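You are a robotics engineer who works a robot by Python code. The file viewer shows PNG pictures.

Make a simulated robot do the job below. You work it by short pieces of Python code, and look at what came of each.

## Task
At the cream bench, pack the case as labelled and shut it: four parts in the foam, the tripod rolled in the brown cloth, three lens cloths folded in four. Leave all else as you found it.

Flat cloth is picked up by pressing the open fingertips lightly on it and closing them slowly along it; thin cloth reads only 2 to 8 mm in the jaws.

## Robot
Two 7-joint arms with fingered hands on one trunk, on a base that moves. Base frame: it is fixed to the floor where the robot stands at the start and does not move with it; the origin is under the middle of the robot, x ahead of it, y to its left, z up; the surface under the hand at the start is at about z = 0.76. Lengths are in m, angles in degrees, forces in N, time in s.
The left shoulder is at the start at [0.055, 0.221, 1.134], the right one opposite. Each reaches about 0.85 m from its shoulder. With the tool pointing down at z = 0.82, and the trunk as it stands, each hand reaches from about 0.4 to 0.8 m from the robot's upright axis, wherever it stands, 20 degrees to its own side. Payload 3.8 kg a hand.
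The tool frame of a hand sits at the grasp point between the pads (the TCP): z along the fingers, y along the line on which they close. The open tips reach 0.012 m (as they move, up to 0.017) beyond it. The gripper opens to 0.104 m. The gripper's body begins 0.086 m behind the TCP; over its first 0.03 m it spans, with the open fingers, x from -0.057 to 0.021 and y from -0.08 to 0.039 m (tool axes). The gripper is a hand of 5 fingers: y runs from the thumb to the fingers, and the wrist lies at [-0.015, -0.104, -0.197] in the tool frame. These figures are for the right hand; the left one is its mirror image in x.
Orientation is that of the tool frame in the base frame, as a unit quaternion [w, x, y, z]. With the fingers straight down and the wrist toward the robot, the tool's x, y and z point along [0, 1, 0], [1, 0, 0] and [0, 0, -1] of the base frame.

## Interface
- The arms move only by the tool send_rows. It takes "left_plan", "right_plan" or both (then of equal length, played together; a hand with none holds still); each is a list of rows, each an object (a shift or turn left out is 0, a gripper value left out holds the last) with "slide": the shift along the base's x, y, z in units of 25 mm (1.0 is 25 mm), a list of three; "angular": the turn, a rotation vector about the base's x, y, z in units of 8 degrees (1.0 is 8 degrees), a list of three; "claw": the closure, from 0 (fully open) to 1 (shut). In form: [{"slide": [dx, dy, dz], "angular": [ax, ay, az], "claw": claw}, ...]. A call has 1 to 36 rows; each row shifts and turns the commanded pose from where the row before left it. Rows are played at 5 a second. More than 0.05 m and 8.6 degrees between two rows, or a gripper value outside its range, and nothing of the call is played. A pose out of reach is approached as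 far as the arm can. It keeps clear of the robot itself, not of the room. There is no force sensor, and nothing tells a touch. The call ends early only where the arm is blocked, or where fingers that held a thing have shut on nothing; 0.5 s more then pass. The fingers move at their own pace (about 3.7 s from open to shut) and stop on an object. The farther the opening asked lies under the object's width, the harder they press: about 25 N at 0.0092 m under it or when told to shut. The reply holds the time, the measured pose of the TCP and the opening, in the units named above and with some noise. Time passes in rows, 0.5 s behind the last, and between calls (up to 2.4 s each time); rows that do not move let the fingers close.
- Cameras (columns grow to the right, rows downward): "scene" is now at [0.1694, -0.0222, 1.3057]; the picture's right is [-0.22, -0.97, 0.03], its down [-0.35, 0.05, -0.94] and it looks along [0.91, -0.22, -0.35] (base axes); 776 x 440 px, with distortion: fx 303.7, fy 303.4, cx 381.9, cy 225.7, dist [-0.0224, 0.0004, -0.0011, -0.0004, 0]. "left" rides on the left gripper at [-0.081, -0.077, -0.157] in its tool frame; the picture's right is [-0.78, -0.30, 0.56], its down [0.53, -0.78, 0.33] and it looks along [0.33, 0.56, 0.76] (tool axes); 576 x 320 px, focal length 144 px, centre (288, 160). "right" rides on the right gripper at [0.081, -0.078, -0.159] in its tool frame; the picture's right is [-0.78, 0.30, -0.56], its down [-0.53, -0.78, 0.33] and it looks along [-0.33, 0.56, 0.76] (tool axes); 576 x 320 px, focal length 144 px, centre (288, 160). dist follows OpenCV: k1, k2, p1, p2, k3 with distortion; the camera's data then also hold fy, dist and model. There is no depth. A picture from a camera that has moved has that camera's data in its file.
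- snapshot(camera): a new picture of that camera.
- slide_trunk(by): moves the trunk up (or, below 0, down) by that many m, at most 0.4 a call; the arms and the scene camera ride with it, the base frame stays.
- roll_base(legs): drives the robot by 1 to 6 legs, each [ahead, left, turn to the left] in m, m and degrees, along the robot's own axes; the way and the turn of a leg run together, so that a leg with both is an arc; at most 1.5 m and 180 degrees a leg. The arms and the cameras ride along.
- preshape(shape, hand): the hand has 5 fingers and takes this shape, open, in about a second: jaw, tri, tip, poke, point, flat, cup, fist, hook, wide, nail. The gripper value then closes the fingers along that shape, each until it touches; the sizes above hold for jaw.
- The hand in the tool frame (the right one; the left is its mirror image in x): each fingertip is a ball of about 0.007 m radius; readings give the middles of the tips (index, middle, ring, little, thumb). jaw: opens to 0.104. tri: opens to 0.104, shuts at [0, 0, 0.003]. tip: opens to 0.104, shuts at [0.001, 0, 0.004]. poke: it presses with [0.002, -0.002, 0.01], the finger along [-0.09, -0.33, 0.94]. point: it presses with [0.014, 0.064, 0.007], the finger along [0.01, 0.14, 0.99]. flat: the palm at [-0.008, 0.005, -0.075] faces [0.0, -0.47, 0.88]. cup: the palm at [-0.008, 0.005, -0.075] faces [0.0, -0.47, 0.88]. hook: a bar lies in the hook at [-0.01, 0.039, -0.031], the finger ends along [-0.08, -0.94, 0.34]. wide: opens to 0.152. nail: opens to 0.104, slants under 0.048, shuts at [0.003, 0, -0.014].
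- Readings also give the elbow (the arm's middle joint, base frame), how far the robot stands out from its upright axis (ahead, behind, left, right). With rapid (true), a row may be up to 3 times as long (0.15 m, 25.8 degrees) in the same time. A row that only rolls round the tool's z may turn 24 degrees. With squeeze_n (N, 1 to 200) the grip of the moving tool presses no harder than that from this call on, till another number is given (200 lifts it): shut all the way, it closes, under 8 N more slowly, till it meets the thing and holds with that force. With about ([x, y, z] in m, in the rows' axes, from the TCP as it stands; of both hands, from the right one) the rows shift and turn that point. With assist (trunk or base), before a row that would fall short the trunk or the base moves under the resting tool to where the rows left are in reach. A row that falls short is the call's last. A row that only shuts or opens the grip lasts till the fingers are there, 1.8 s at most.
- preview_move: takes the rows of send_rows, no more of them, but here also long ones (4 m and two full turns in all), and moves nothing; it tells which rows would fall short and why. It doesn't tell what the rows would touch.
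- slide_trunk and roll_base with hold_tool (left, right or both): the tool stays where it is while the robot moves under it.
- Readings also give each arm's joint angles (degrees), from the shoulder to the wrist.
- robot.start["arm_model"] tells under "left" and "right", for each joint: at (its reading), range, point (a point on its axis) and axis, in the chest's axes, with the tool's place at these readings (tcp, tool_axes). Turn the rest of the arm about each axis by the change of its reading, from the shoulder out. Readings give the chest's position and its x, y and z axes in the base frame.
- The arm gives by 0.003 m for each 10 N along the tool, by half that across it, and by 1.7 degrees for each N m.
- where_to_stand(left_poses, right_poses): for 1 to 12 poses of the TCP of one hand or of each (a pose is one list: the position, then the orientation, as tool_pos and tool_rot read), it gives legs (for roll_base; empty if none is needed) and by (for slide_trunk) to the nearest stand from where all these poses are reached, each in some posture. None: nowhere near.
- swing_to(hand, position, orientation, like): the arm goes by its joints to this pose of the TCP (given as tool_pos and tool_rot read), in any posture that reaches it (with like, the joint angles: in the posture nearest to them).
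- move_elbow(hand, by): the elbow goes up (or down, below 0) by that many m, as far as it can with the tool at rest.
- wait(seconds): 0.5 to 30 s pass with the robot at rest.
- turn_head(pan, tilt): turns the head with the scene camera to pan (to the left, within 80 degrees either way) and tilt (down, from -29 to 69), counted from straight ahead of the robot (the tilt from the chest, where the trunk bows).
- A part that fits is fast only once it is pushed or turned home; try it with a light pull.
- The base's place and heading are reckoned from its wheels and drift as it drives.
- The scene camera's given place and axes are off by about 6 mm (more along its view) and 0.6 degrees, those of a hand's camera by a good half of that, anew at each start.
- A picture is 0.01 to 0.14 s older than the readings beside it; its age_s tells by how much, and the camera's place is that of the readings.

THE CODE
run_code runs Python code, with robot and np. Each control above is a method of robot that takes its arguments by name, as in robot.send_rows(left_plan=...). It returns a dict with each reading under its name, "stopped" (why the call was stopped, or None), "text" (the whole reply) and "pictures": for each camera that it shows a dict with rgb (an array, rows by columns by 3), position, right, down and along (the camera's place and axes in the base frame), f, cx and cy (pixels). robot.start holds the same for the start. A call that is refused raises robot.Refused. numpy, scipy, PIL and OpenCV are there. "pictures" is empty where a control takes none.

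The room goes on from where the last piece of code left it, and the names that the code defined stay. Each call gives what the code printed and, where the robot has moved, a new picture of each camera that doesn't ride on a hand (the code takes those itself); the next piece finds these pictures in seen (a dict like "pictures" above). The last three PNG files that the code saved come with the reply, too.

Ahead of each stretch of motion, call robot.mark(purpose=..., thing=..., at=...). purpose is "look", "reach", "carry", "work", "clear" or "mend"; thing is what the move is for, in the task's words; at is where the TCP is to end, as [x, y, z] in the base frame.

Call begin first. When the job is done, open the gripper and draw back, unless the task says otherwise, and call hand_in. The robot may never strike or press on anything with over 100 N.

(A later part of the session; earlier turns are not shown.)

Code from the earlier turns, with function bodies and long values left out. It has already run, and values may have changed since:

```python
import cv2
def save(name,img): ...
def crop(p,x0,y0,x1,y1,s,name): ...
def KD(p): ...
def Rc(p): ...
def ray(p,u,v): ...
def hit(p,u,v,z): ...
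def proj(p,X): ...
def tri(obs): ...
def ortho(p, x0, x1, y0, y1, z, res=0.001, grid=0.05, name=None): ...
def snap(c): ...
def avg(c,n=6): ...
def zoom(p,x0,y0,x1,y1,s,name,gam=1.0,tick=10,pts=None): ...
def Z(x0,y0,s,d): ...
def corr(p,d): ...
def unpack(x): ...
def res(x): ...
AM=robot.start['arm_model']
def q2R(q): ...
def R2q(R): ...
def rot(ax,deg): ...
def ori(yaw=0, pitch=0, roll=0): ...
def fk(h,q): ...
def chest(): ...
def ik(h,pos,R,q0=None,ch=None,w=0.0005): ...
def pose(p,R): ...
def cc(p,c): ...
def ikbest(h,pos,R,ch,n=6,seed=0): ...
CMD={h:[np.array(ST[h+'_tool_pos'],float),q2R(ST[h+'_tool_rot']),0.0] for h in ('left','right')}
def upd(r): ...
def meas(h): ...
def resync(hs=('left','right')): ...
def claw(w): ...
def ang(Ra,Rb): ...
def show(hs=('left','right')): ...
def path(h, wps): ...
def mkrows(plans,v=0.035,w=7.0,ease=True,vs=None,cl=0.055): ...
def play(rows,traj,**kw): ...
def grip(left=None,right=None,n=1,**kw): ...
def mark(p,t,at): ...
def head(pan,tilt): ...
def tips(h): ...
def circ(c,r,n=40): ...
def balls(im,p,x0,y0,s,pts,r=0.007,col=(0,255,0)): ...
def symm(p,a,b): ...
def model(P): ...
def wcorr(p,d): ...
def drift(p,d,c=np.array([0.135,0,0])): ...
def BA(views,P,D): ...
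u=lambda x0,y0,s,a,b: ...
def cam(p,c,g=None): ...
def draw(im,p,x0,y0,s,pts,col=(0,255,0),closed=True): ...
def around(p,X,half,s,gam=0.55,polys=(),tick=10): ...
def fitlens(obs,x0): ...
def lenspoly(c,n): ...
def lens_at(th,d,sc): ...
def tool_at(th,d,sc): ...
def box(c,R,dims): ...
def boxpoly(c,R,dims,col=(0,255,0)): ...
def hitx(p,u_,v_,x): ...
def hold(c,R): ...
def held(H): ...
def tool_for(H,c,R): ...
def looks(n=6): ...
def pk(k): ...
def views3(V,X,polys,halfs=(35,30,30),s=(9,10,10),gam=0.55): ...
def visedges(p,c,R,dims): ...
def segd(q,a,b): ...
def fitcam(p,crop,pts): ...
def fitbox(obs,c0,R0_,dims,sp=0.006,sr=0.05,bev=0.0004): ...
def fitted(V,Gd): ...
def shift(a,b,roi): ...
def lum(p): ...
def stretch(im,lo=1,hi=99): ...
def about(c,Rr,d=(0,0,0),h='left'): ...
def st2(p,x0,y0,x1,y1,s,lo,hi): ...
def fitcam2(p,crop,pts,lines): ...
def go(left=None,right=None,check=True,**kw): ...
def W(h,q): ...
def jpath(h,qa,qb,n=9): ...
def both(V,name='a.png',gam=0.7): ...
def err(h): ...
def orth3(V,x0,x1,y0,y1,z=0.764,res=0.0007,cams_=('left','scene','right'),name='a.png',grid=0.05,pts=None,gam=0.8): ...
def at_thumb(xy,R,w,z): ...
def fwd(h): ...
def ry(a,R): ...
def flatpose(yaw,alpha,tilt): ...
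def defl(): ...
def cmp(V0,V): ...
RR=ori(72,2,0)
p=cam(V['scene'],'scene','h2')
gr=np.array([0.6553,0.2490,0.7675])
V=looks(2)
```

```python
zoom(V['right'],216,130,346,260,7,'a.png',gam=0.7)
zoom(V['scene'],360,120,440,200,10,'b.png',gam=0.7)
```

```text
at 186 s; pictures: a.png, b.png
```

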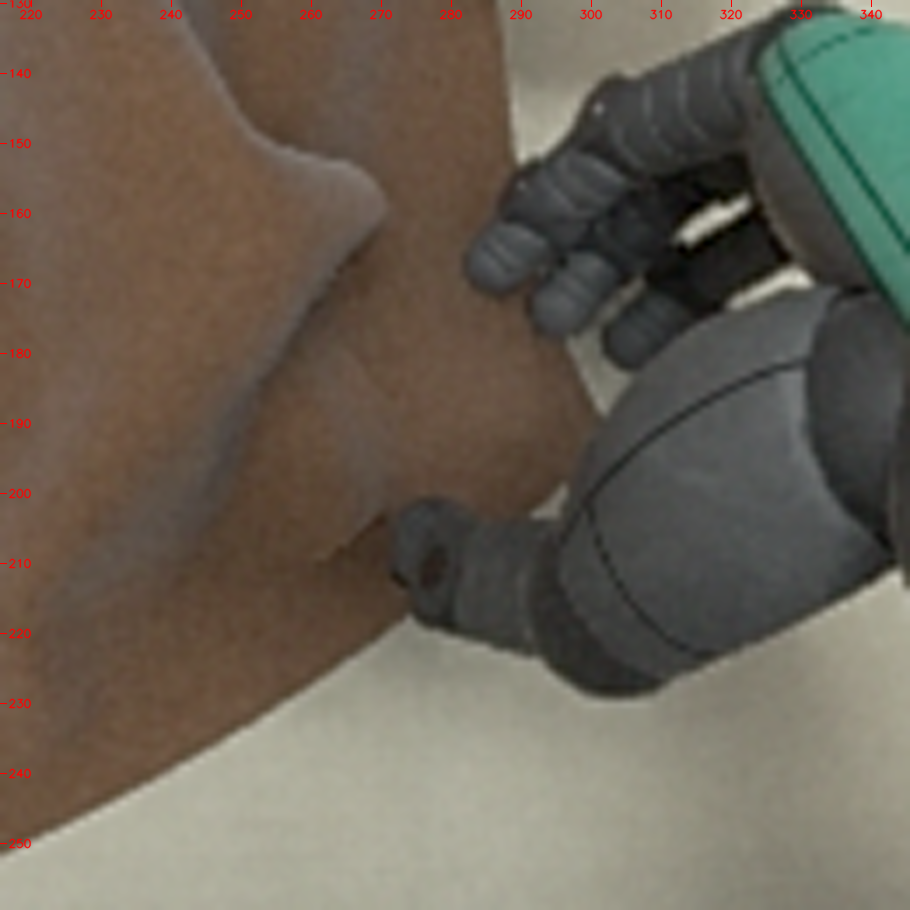

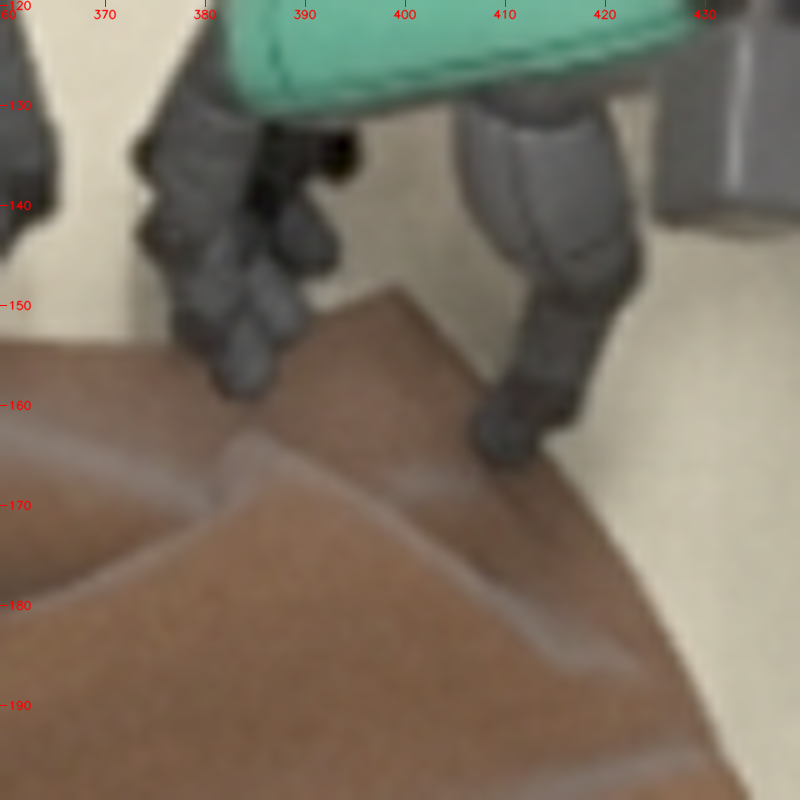

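```python
d=np.array([np.cos(np.radians(72)),np.sin(np.radians(72)),0])
g2=gr+d*0.014+[0,0,-0.002]
mark('reach','brown cloth',g2)
L0=CMD['left'][0].copy();RL=CMD['left'][1].copy()
go(right=[(gr+[0,0,-0.0015],RR,claw(0.038)),(g2,RR,1.0)],left=[(L0,RL,1.0),(L0+[0,0.010,0],RL,1.0)],cl=0.04,ease=False,squeeze_n=15)
grip(right=1.0,squeeze_n=15)
show(['left','right'])
V=looks(2)
zoom(V['right'],216,130,346,260,7,'a.png',gam=0.7)
zoom(V['scene'],320,110,440,210,8,'b.png',gam=0.7)
```

```text
t 189.5 stopped None
left [0.6114 0.3543 0.8166] err [-0.6 -0.7  1.6] ang 0.3 open 0.0051 q [62.6, 42.1, -55.4, 79.1, 96.2, -71.3, -60.5] elb [0.3121, 0.5991, 1.009]
right [0.6582 0.2625 0.7677] err [-1.4  0.2  2.2] ang 0.1 open 0.0074 q [65.4, 8.0, -59.2, 55.6, 73.3, -57.6, -40.6] elb [0.369, -0.0358, 0.984]
at 190 s; pictures: scene, a.png, b.png
```

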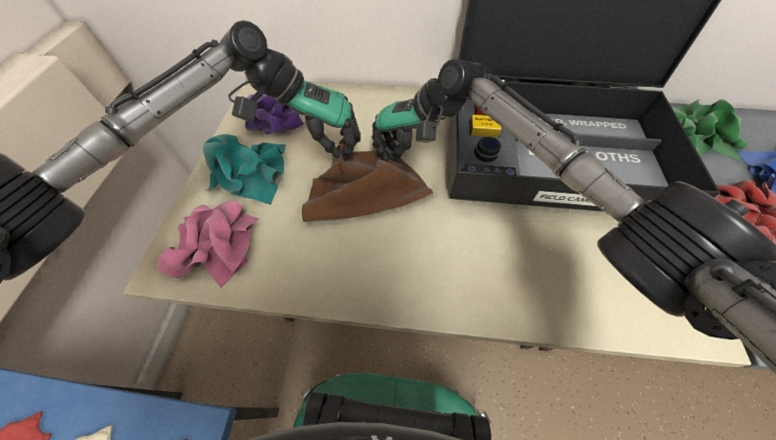

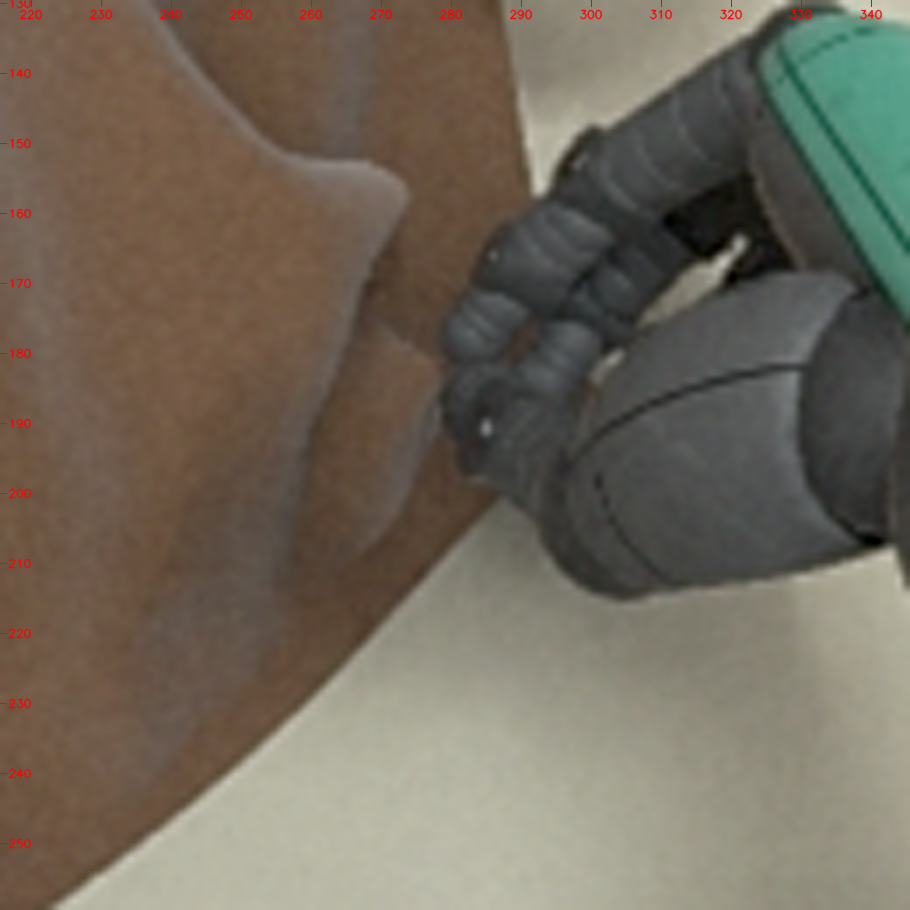

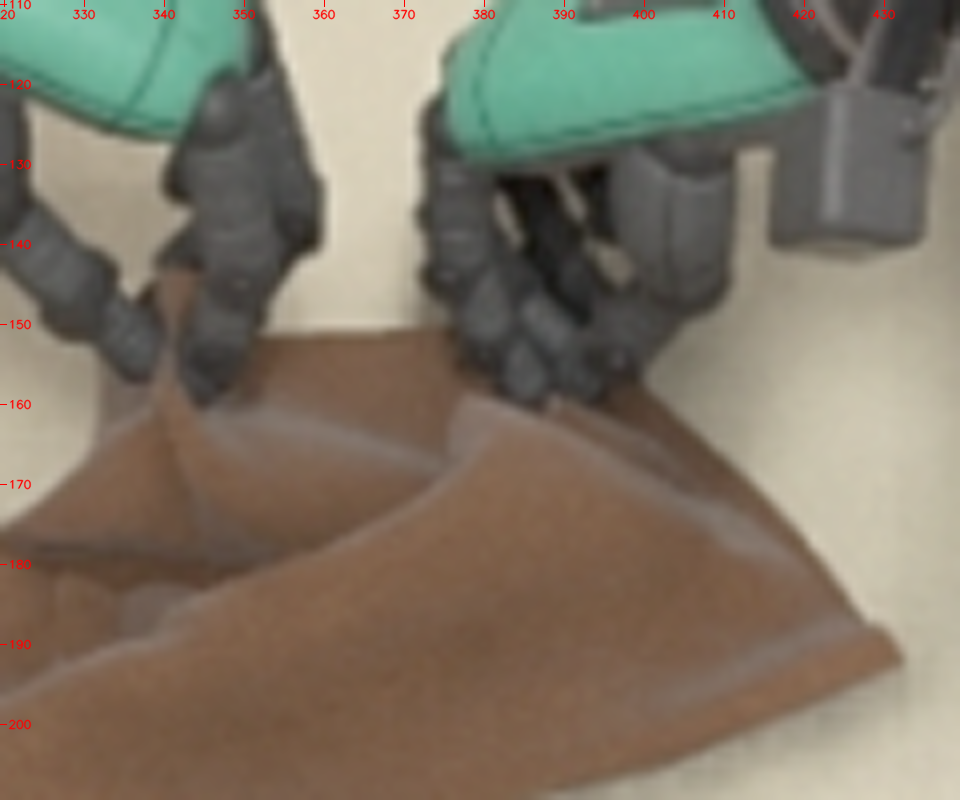

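```python
pl=np.array([0.612,0.368,0.835]);pr=np.array([0.645,0.245,0.835])
mark('work','brown cloth round the tripod',pr)
go(right=[(pr,RR,1.0)],left=[(pl,RL,1.0)],v=0.015)
show(['left','right'])
V=looks(2)
save('b.png',np.vstack([cv2.resize(V[c]['rgb'][60:300,140:440],None,fx=3,fy=3,interpolation=cv2.INTER_CUBIC) for c in('left','right')]))
zoom(V['scene'],280,90,460,240,5,'a.png',gam=0.7)
```

```text
t 191.3 stopped None
left [0.6122 0.3669 0.836 ] err [ 0.2 -1.1  1. ] ang 0.3 open 0.0051 q [63.8, 43.7, -54.1, 80.0, 97.3, -73.6, -60.3] elb [0.3108, 0.6059, 1.0159]
right [0.6441 0.2455 0.8353] err [-0.9  0.5  0.3] ang 0.2 open 0.0059 q [68.3, 15.8, -59.1, 70.6, 73.9, -63.8, -31.1] elb [0.3718, -0.0761, 0.999]
at 191 s; pictures: scene, b.png, a.png
```

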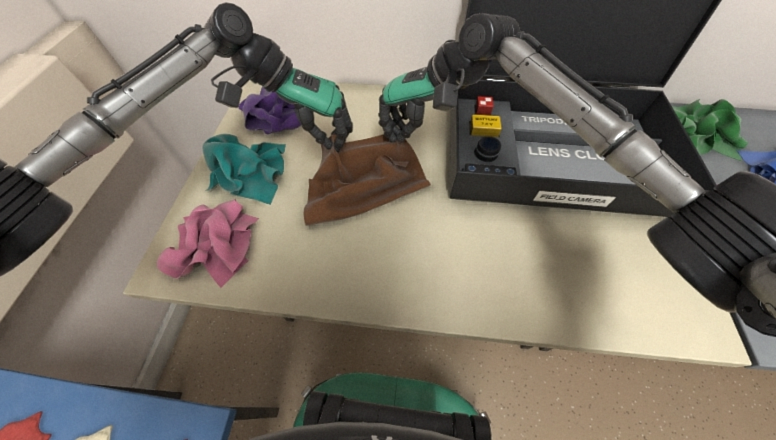

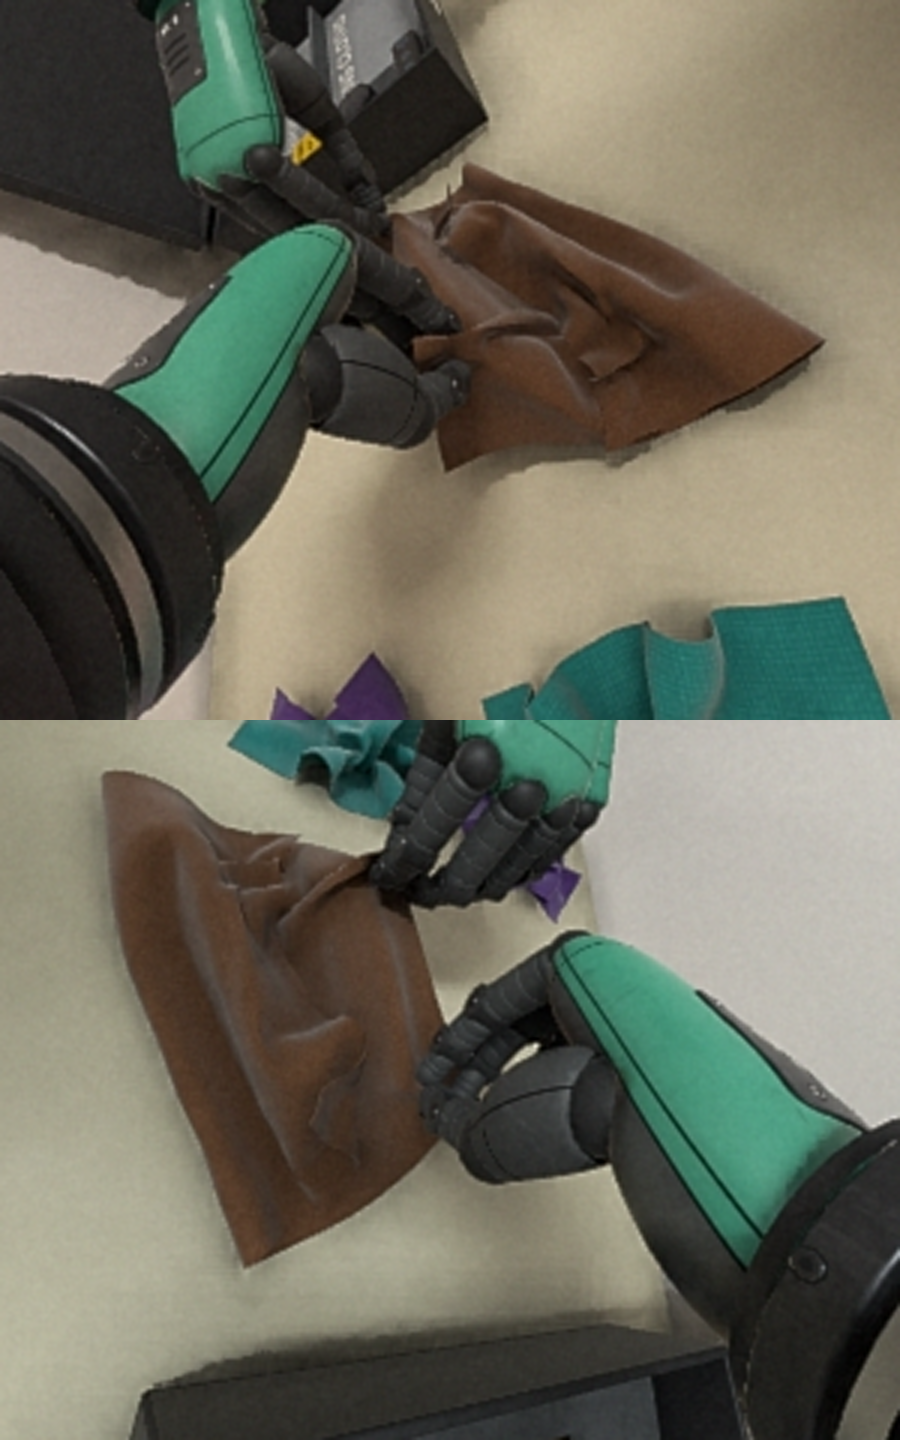

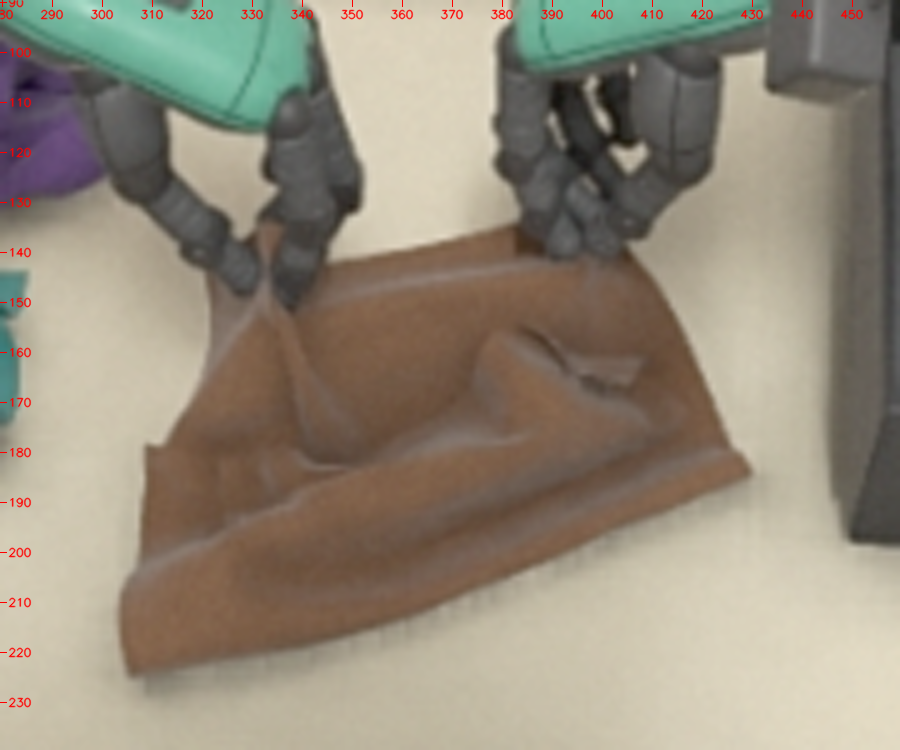

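```python
V=looks(4)
orth3(V,0.44,0.72,0.13,0.45,z=0.78,res=0.0006,name='c.png',gam=0.6)
zoom(V['left'],270,100,430,230,7,'a.png',gam=0.55)
zoom(V['right'],160,65,300,255,6,'b.png',gam=0.55)
```

```text
at 194 s; pictures: c.png, a.png, b.png
```

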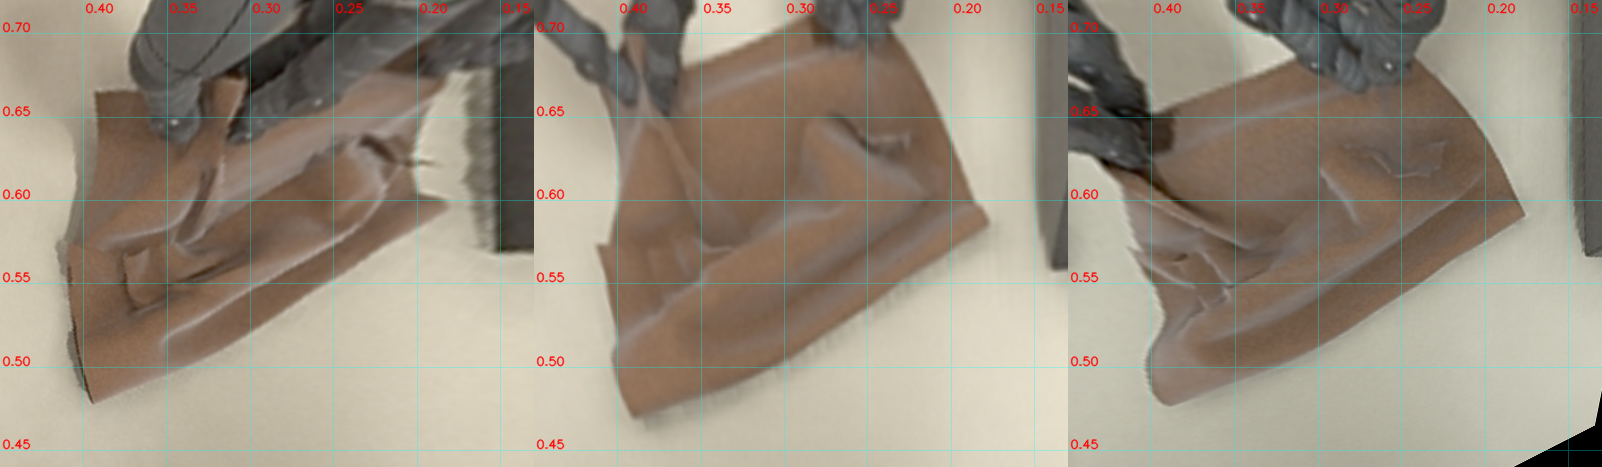

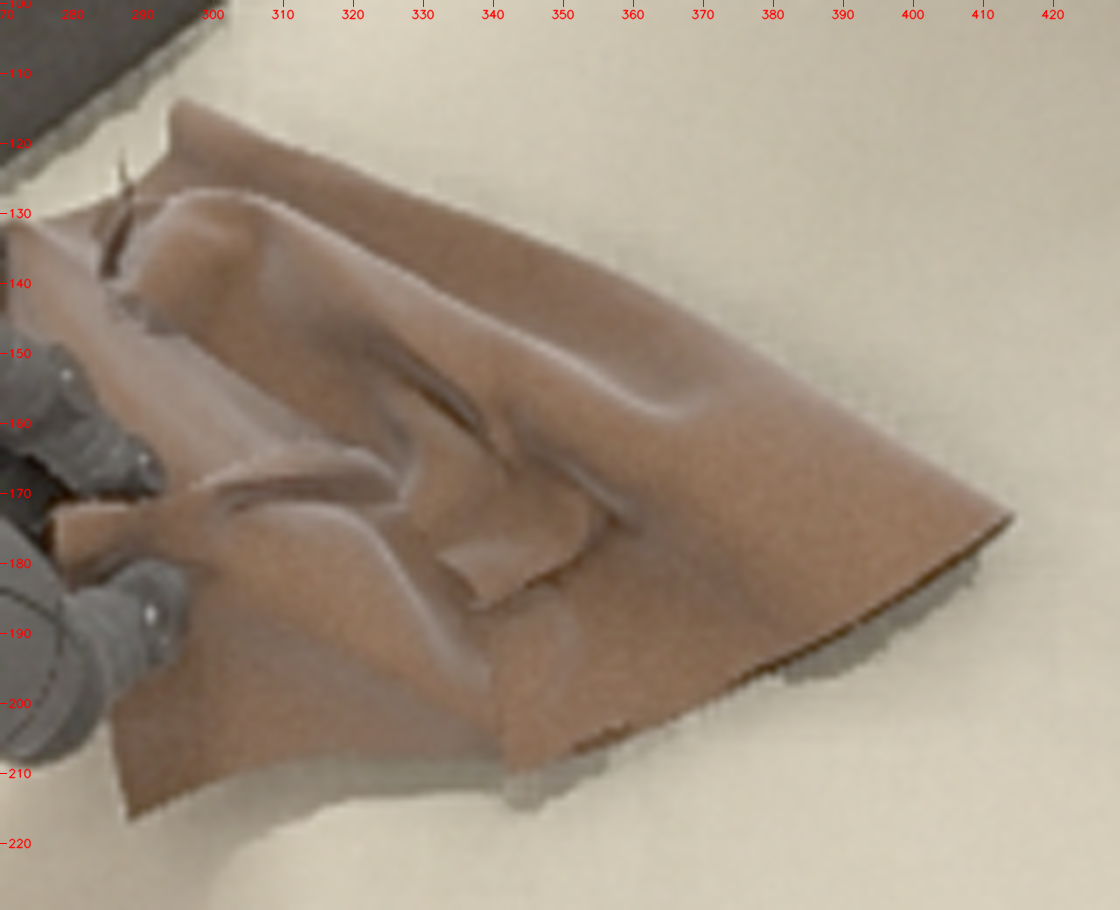

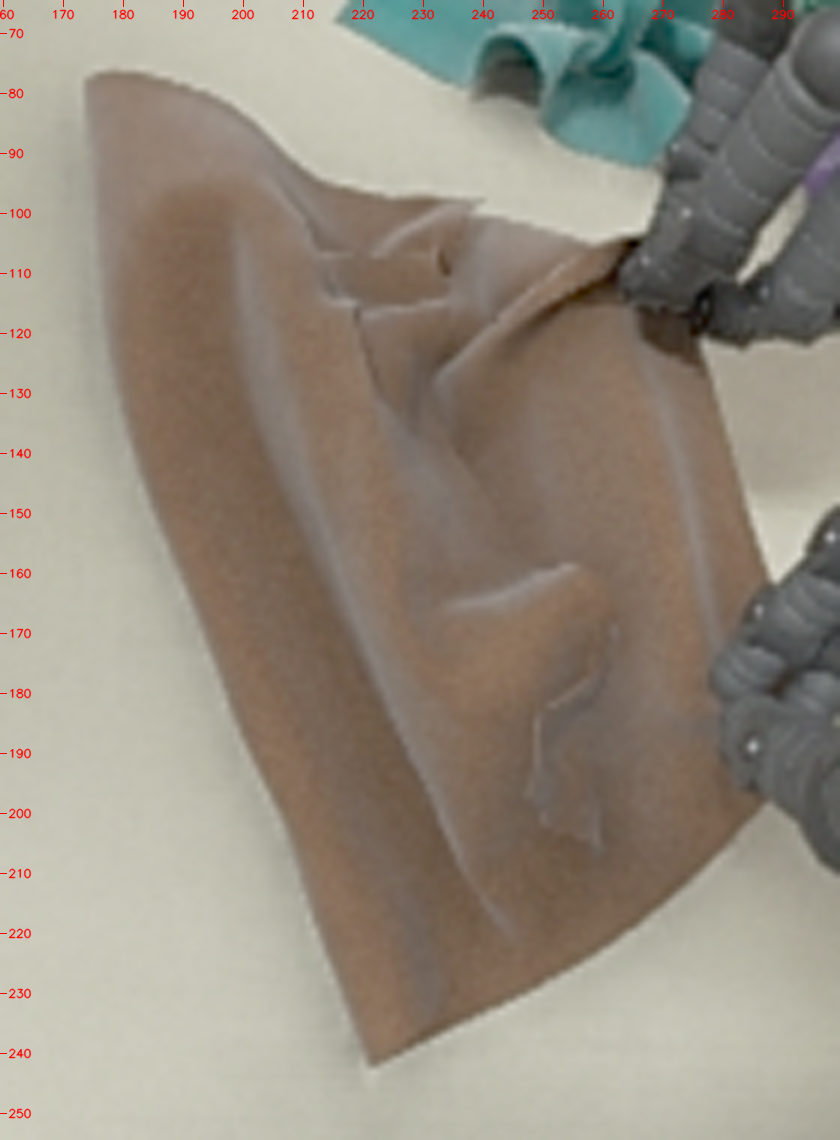

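```python
c0=np.array([0.555,0.30,0]);av=np.array([0.5,-0.866,0]);nv=np.array([-0.866,-0.5,0])
def tp(a,n,z): return c0+av*a+nv*n+np.array([0,0,z])
mark('work','brown cloth round the tripod',tp(0.082,0.01,0.838))
go(left=[(tp(-0.038,-0.04,0.855),RL,1.0),(tp(-0.046,0.015,0.848),RL,1.0)],right=[(tp(0.087,-0.022,0.846),RR,1.0),(tp(0.080,0.012,0.838),RR,1.0)],v=0.018)
show(['left','right'])
V=looks(2)
save('b.png',np.vstack([cv2.resize(V[c]['rgb'][60:300,140:440],None,fx=3,fy=3,interpolation=cv2.INTER_CUBIC) for c in('left','right')]))
zoom(V['scene'],280,110,460,260,5,'a.png',gam=0.7)
```

```text
t 195.8 stopped None
left [0.5182 0.3317 0.8489] err [-0.8 -0.6  0.9] ang 0.3 open 0.0051 q [56.9, 55.6, -54.6, 107.1, 95.0, -66.1, -45.1] elb [0.263, 0.648, 1.0231]
right [0.5833 0.2243 0.8383] err [-1.3 -0.4  0.3] ang 0.2 open 0.0016 q [62.3, 26.5, -58.9, 91.0, 70.8, -64.5, -21.5] elb [0.3439, -0.128, 0.9832]
at 196 s; pictures: scene, b.png, a.png
```

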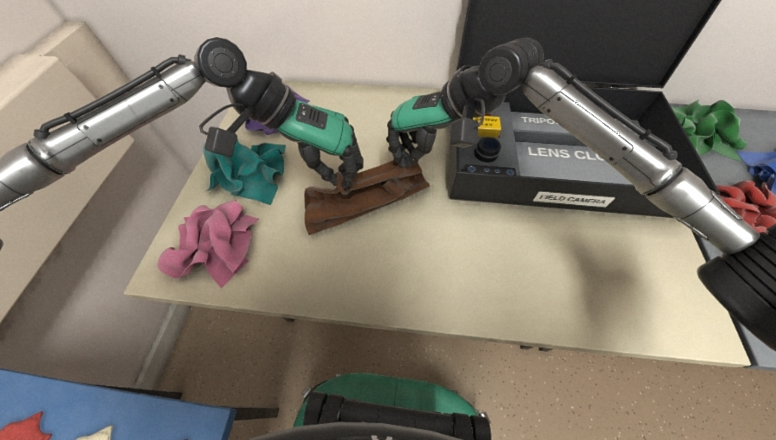

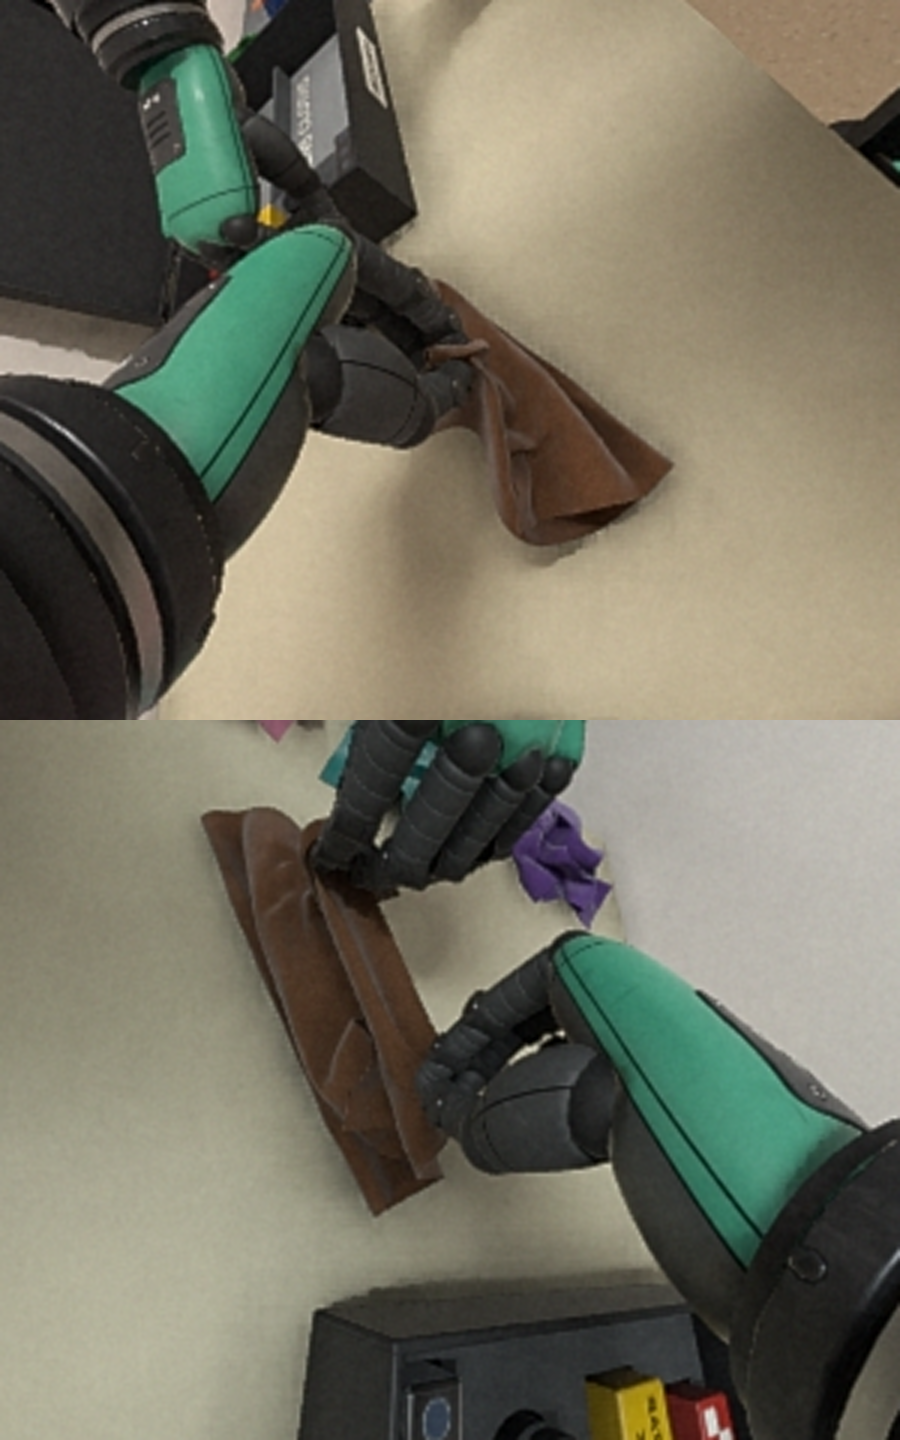

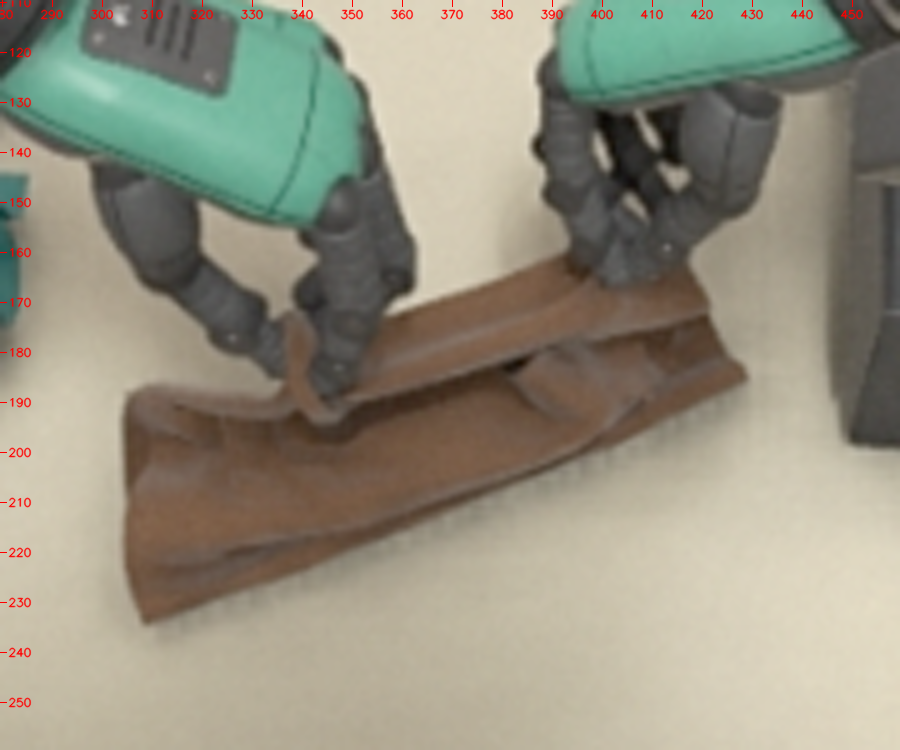

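```python
V=looks(4)
orth3(V,0.44,0.68,0.13,0.45,z=0.78,res=0.0006,name='c.png',gam=0.6)
zoom(V['left'],260,140,380,255,8,'a.png',gam=0.55)
zoom(V['right'],195,80,310,235,7,'b.png',gam=0.55)
show(['left','right'])
```

```text
t 195.8 stopped None
left [0.5182 0.3317 0.8489] err [-0.8 -0.6  0.9] ang 0.3 open 0.0051 q [56.9, 55.6, -54.6, 107.1, 95.0, -66.1, -45.1] elb [0.263, 0.648, 1.0231]
right [0.5833 0.2243 0.8383] err [-1.3 -0.4  0.3] ang 0.2 open 0.0016 q [62.3, 26.5, -58.9, 91.0, 70.8, -64.5, -21.5] elb [0.3439, -0.128, 0.9832]
at 196 s; pictures: c.png, a.png, b.png
```

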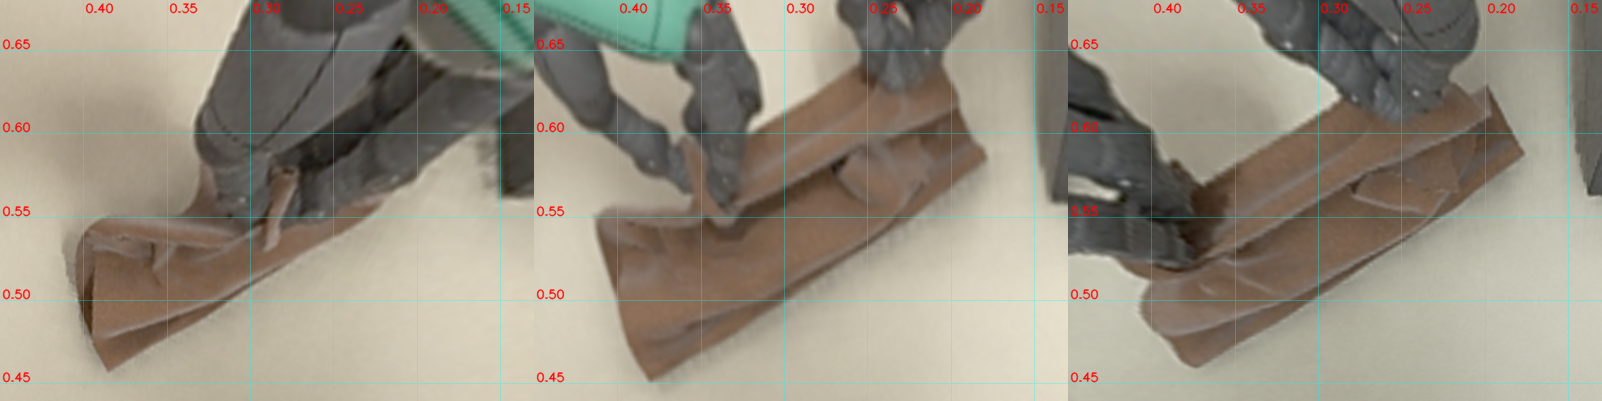

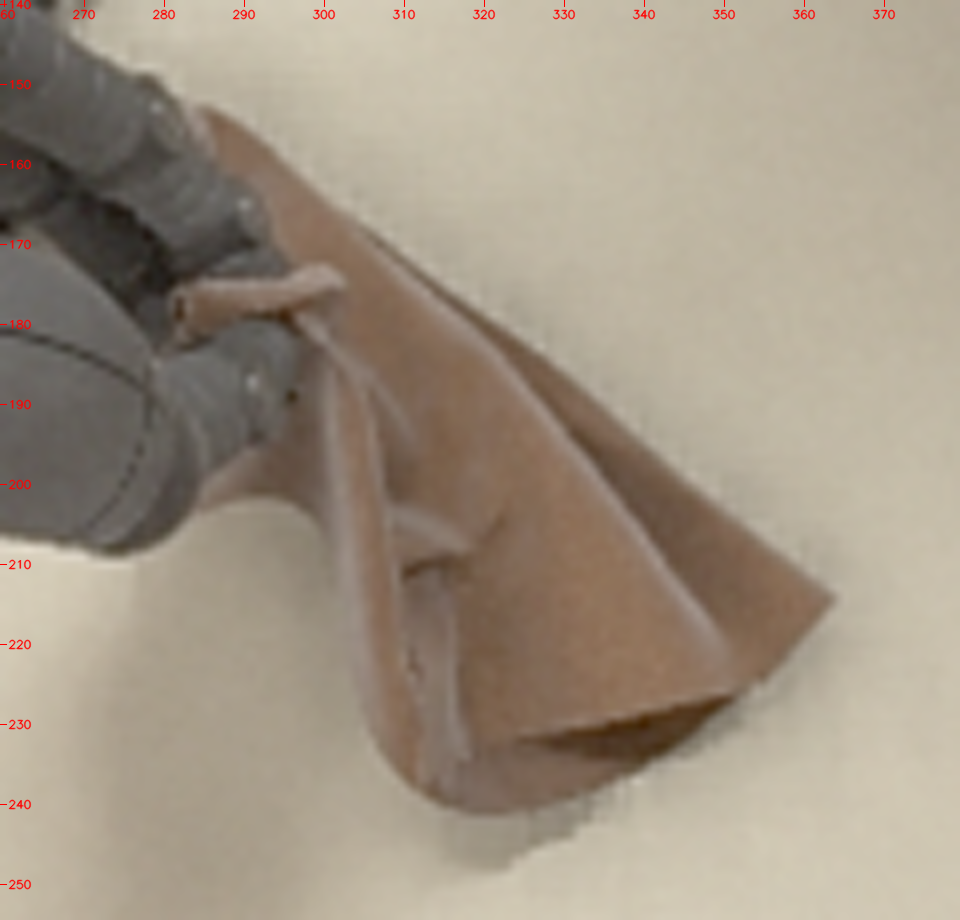

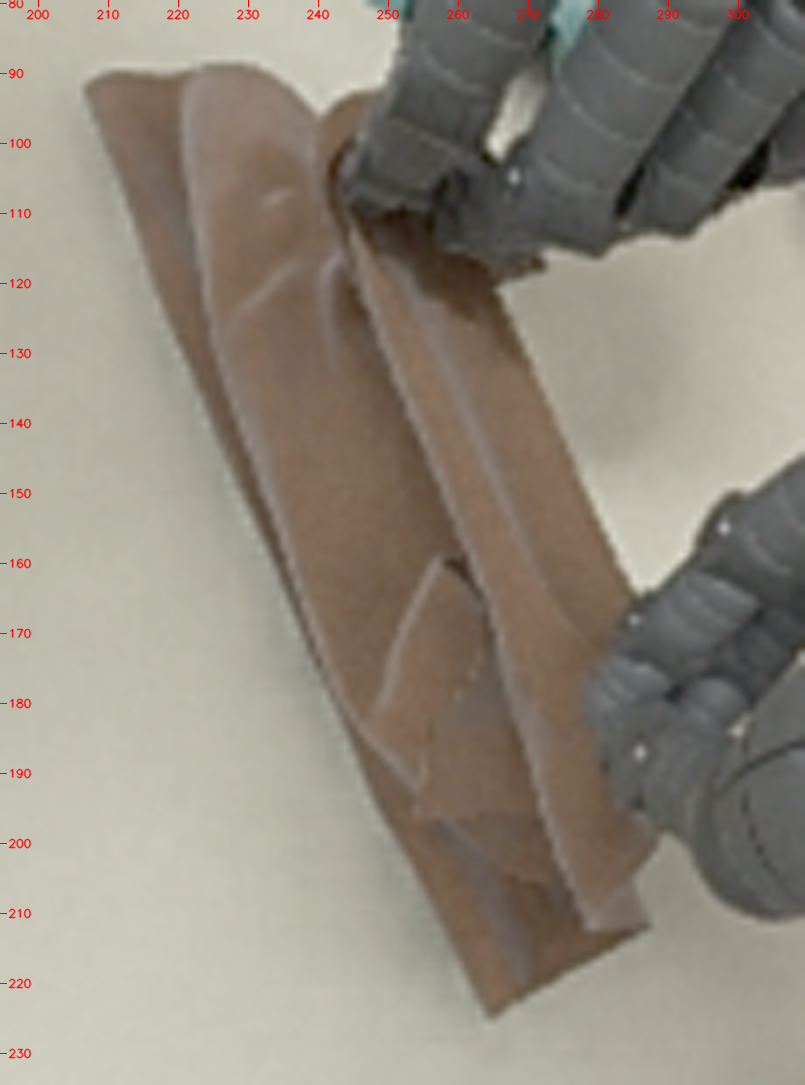

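```python
print(AM['left']['range']);print(AM['right']['range'])
for h,yaws in(('right',(25,45,70,90)),('left',(25,0,-30))):
  for yaw in yaws:
    q=None;out=[]
    for pit in (15,0,-15,-30,-45,-60):
        q,e,pts=ik(h,[0.535,0.312,0.78],ori(yaw,pit),q)
        out.append('%d: e%.2f q%s'%(pit,e,np.round(q).astype(int).tolist()))
    print(h,yaw);print('\n'.join(out))
```

```text
[[-66.0, 170.0], [-23.0, 147.0], [-147.0, 147.0], [2.0, 144.0], [-164.0, 164.0], [-115.0, 115.0], [-172.0, 172.0]]
[[-66.0, 170.0], [-23.0, 147.0], [-147.0, 147.0], [2.0, 144.0], [-164.0, 164.0], [-115.0, 115.0], [-172.0, 172.0]]
right 25
15: e0.00 q[34, 11, -60, 104, -5, -66, 42]
0: e0.00 q[40, 4, -56, 96, 8, -79, 35]
-15: e0.00 q[47, -3, -52, 84, 18, -90, 30]
-30: e0.00 q[55, -11, -49, 65, 24, -97, 25]
-45: e0.00 q[71, -21, -55, 32, 42, -96, 20]
-60: e3.35 q[82, -21, -90, 23, 86, -93, 21]
right 45
15: e0.00 q[35, 16, -55, 103, 18, -55, 17]
0: e0.00 q[44, 9, -55, 96, 25, -71, 15]
-15: e0.00 q[51, 0, -55, 82, 31, -85, 13]
-30: e0.00 q[60, -10, -55, 63, 35, -94, 9]
-45: e0.22 q[82, -21, -90, 29, 78, -87, 6]
-60: e4.10 q[82, -21, -90, 29, 79, -93, 7]
right 70
15: e0.00 q[49, 22, -62, 95, 57, -46, -16]
0: e0.00 q[57, 15, -65, 89, 55, -61, -9]
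-15: e0.00 q[64, 6, -69, 78, 55, -75, -7]
-30: e0.00 q[71, -6, -72, 61, 56, -86, -9]
-45: e0.37 q[82, -21, -90, 34, 74, -87, -13]
-60: e4.08 q[81, -21, -90, 37, 69, -94, -11]
right 90
15: e0.00 q[53, 17, -59, 82, 81, -56, -49]
0: e0.00 q[61, 12, -65, 80, 72, -65, -37]
-15: e0.00 q[68, 4, -71, 72, 66, -75, -29]
-30: e0.00 q[73, -6, -76, 60, 63, -84, -27]
-45: e0.00 q[80, -21, -89, 38, 69, -88, -29]
-60: e3.29 q[79, -21, -90, 42, 62, -95, -26]
left 25
15: e0.00 q[33, 31, -58, 118, -16, -97, 80]
0: e0.00 q[34, 29, -49, 116, 2, -100, 73]
-15: e0.00 q[37, 25, -41, 109, 17, -103, 67]
-30: e0.00 q[40, 21, -35, 99, 30, -108, 61]
-45: e0.00 q[44, 17, -31, 85, 39, -112, 56]
-60: e0.00 q[53, 17, -35, 68, 54, -113, 54]
left 0
15: e0.00 q[14, 32, -38, 125, -10, -71, 51]
0: e0.00 q[23, 28, -35, 120, 7, -84, 43]
-15: e0.00 q[31, 23, -33, 110, 19, -97, 37]
-30: e0.00 q[39, 17, -31, 97, 27, -107, 33]
-45: e0.00 q[48, 14, -34, 80, 36, -113, 32]
-60: e0.00 q[61, 13, -47, 58, 55, -113, 32]
left -30
15: e0.00 q[9, 37, -24, 122, 27, -52, 9]
0: e0.00 q[22, 33, -29, 117, 31, -72, 10]
-15: e0.00 q[33, 27, -33, 108, 34, -90, 10]
-30: e0.00 q[43, 20, -37, 95, 36, -103, 9]
-45: e0.00 q[52, 13, -41, 78, 37, -112, 7]
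-60: e0.00 q[66, 9, -58, 56, 52, -113, 7]
at 196 s; pictures: none, as the robot has not moved
```

```python
for pos,yaw in(([0.50,0.29,0.78],25),([0.47,0.27,0.78],20),([0.45,0.25,0.78],15),([0.45,0.28,0.78],5)):
    q=None;out=[]
    for pit in (20,0,-15,-30,-45,-55):
        q,e,pts=ik('right',pos,ori(yaw,pit),q)
        out.append('%d: e%.2f q%s'%(pit,e,np.round(q).astype(int).tolist()))
    print(pos,yaw);print('\n'.join(out))
```

```text
[0.5, 0.29, 0.78] 25
20: e0.00 q[23, 15, -57, 114, -15, -62, 41]
0: e0.00 q[31, 6, -53, 106, 3, -82, 32]
-15: e0.00 q[38, -1, -49, 95, 12, -95, 27]
-30: e0.00 q[45, -8, -45, 79, 18, -104, 24]
-45: e0.00 q[54, -16, -42, 57, 23, -109, 21]
-55: e0.00 q[67, -21, -48, 34, 36, -106, 19]
[0.47, 0.27, 0.78] 20
20: e0.00 q[21, 20, -62, 120, -21, -68, 50]
0: e0.00 q[28, 11, -55, 114, 0, -86, 39]
-15: e0.00 q[34, 4, -51, 104, 10, -98, 34]
-30: e0.00 q[40, -4, -47, 90, 18, -108, 31]
-45: e0.00 q[49, -8, -46, 73, 28, -113, 30]
-55: e0.00 q[58, -10, -51, 57, 40, -113, 31]
[0.45, 0.25, 0.78] 15
20: e0.00 q[21, 23, -66, 124, -26, -74, 58]
0: e0.00 q[27, 15, -58, 119, -3, -90, 46]
-15: e0.00 q[32, 8, -52, 111, 10, -101, 41]
-30: e0.00 q[37, 1, -47, 98, 19, -110, 37]
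-45: e0.00 q[49, 0, -52, 83, 38, -113, 41]
-55: e0.00 q[56, -1, -57, 70, 50, -113, 42]
[0.45, 0.28, 0.78] 5
20: e0.00 q[32, 15, -77, 116, -28, -89, 71]
0: e0.00 q[34, 9, -65, 113, -6, -97, 60]
-15: e0.00 q[36, 4, -57, 105, 7, -104, 54]
-30: e0.00 q[39, -2, -50, 94, 18, -110, 50]
-45: e0.00 q[47, -5, -49, 79, 33, -113, 50]
-55: e0.00 q[54, -6, -51, 67, 45, -113, 49]
at 196 s; pictures: none, as the robot has not moved
```

```python
mark('mend','brown cloth round the tripod',[0.612,0.385,0.783])
go(left=[([0.570,0.362,0.835],RL,1.0),([0.612,0.385,0.783],RL,1.0)],
   right=[([0.548,0.222,0.855],ori(55,7),claw(0.03)),([0.510,0.275,0.845],ori(26,15),claw(0.060))],v=0.022)
show(['left','right'])
V=looks(3)
orth3(V,0.44,0.72,0.13,0.45,z=0.78,res=0.0006,name='c.png',gam=0.6)
save('b.png',np.vstack([cv2.resize(V[c]['rgb'][40:300,140:480],None,fx=2.7,fy=2.7,interpolation=cv2.INTER_CUBIC) for c in('left','right')]))
zoom(V['scene'],280,110,460,260,5,'a.png',gam=0.7)
```

```text
t 198.8 stopped None
left [0.6114 0.3838 0.7842] err [-0.6 -1.2  1.2] ang 0.4 open 0.0051 q [60.2, 43.4, -55.8, 75.0, 98.3, -69.9, -67.3] elb [0.3039, 0.6038, 1.004]
right [0.5088 0.2753 0.8457] err [-1.2  0.3  0.7] ang 0.1 open 0.0585 q [44.4, 22.2, -64.4, 120.1, 5.2, -76.1, 48.7] elb [0.29, -0.1072, 0.9129]
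at 199 s; pictures: scene, c.png, b.png, a.png
```

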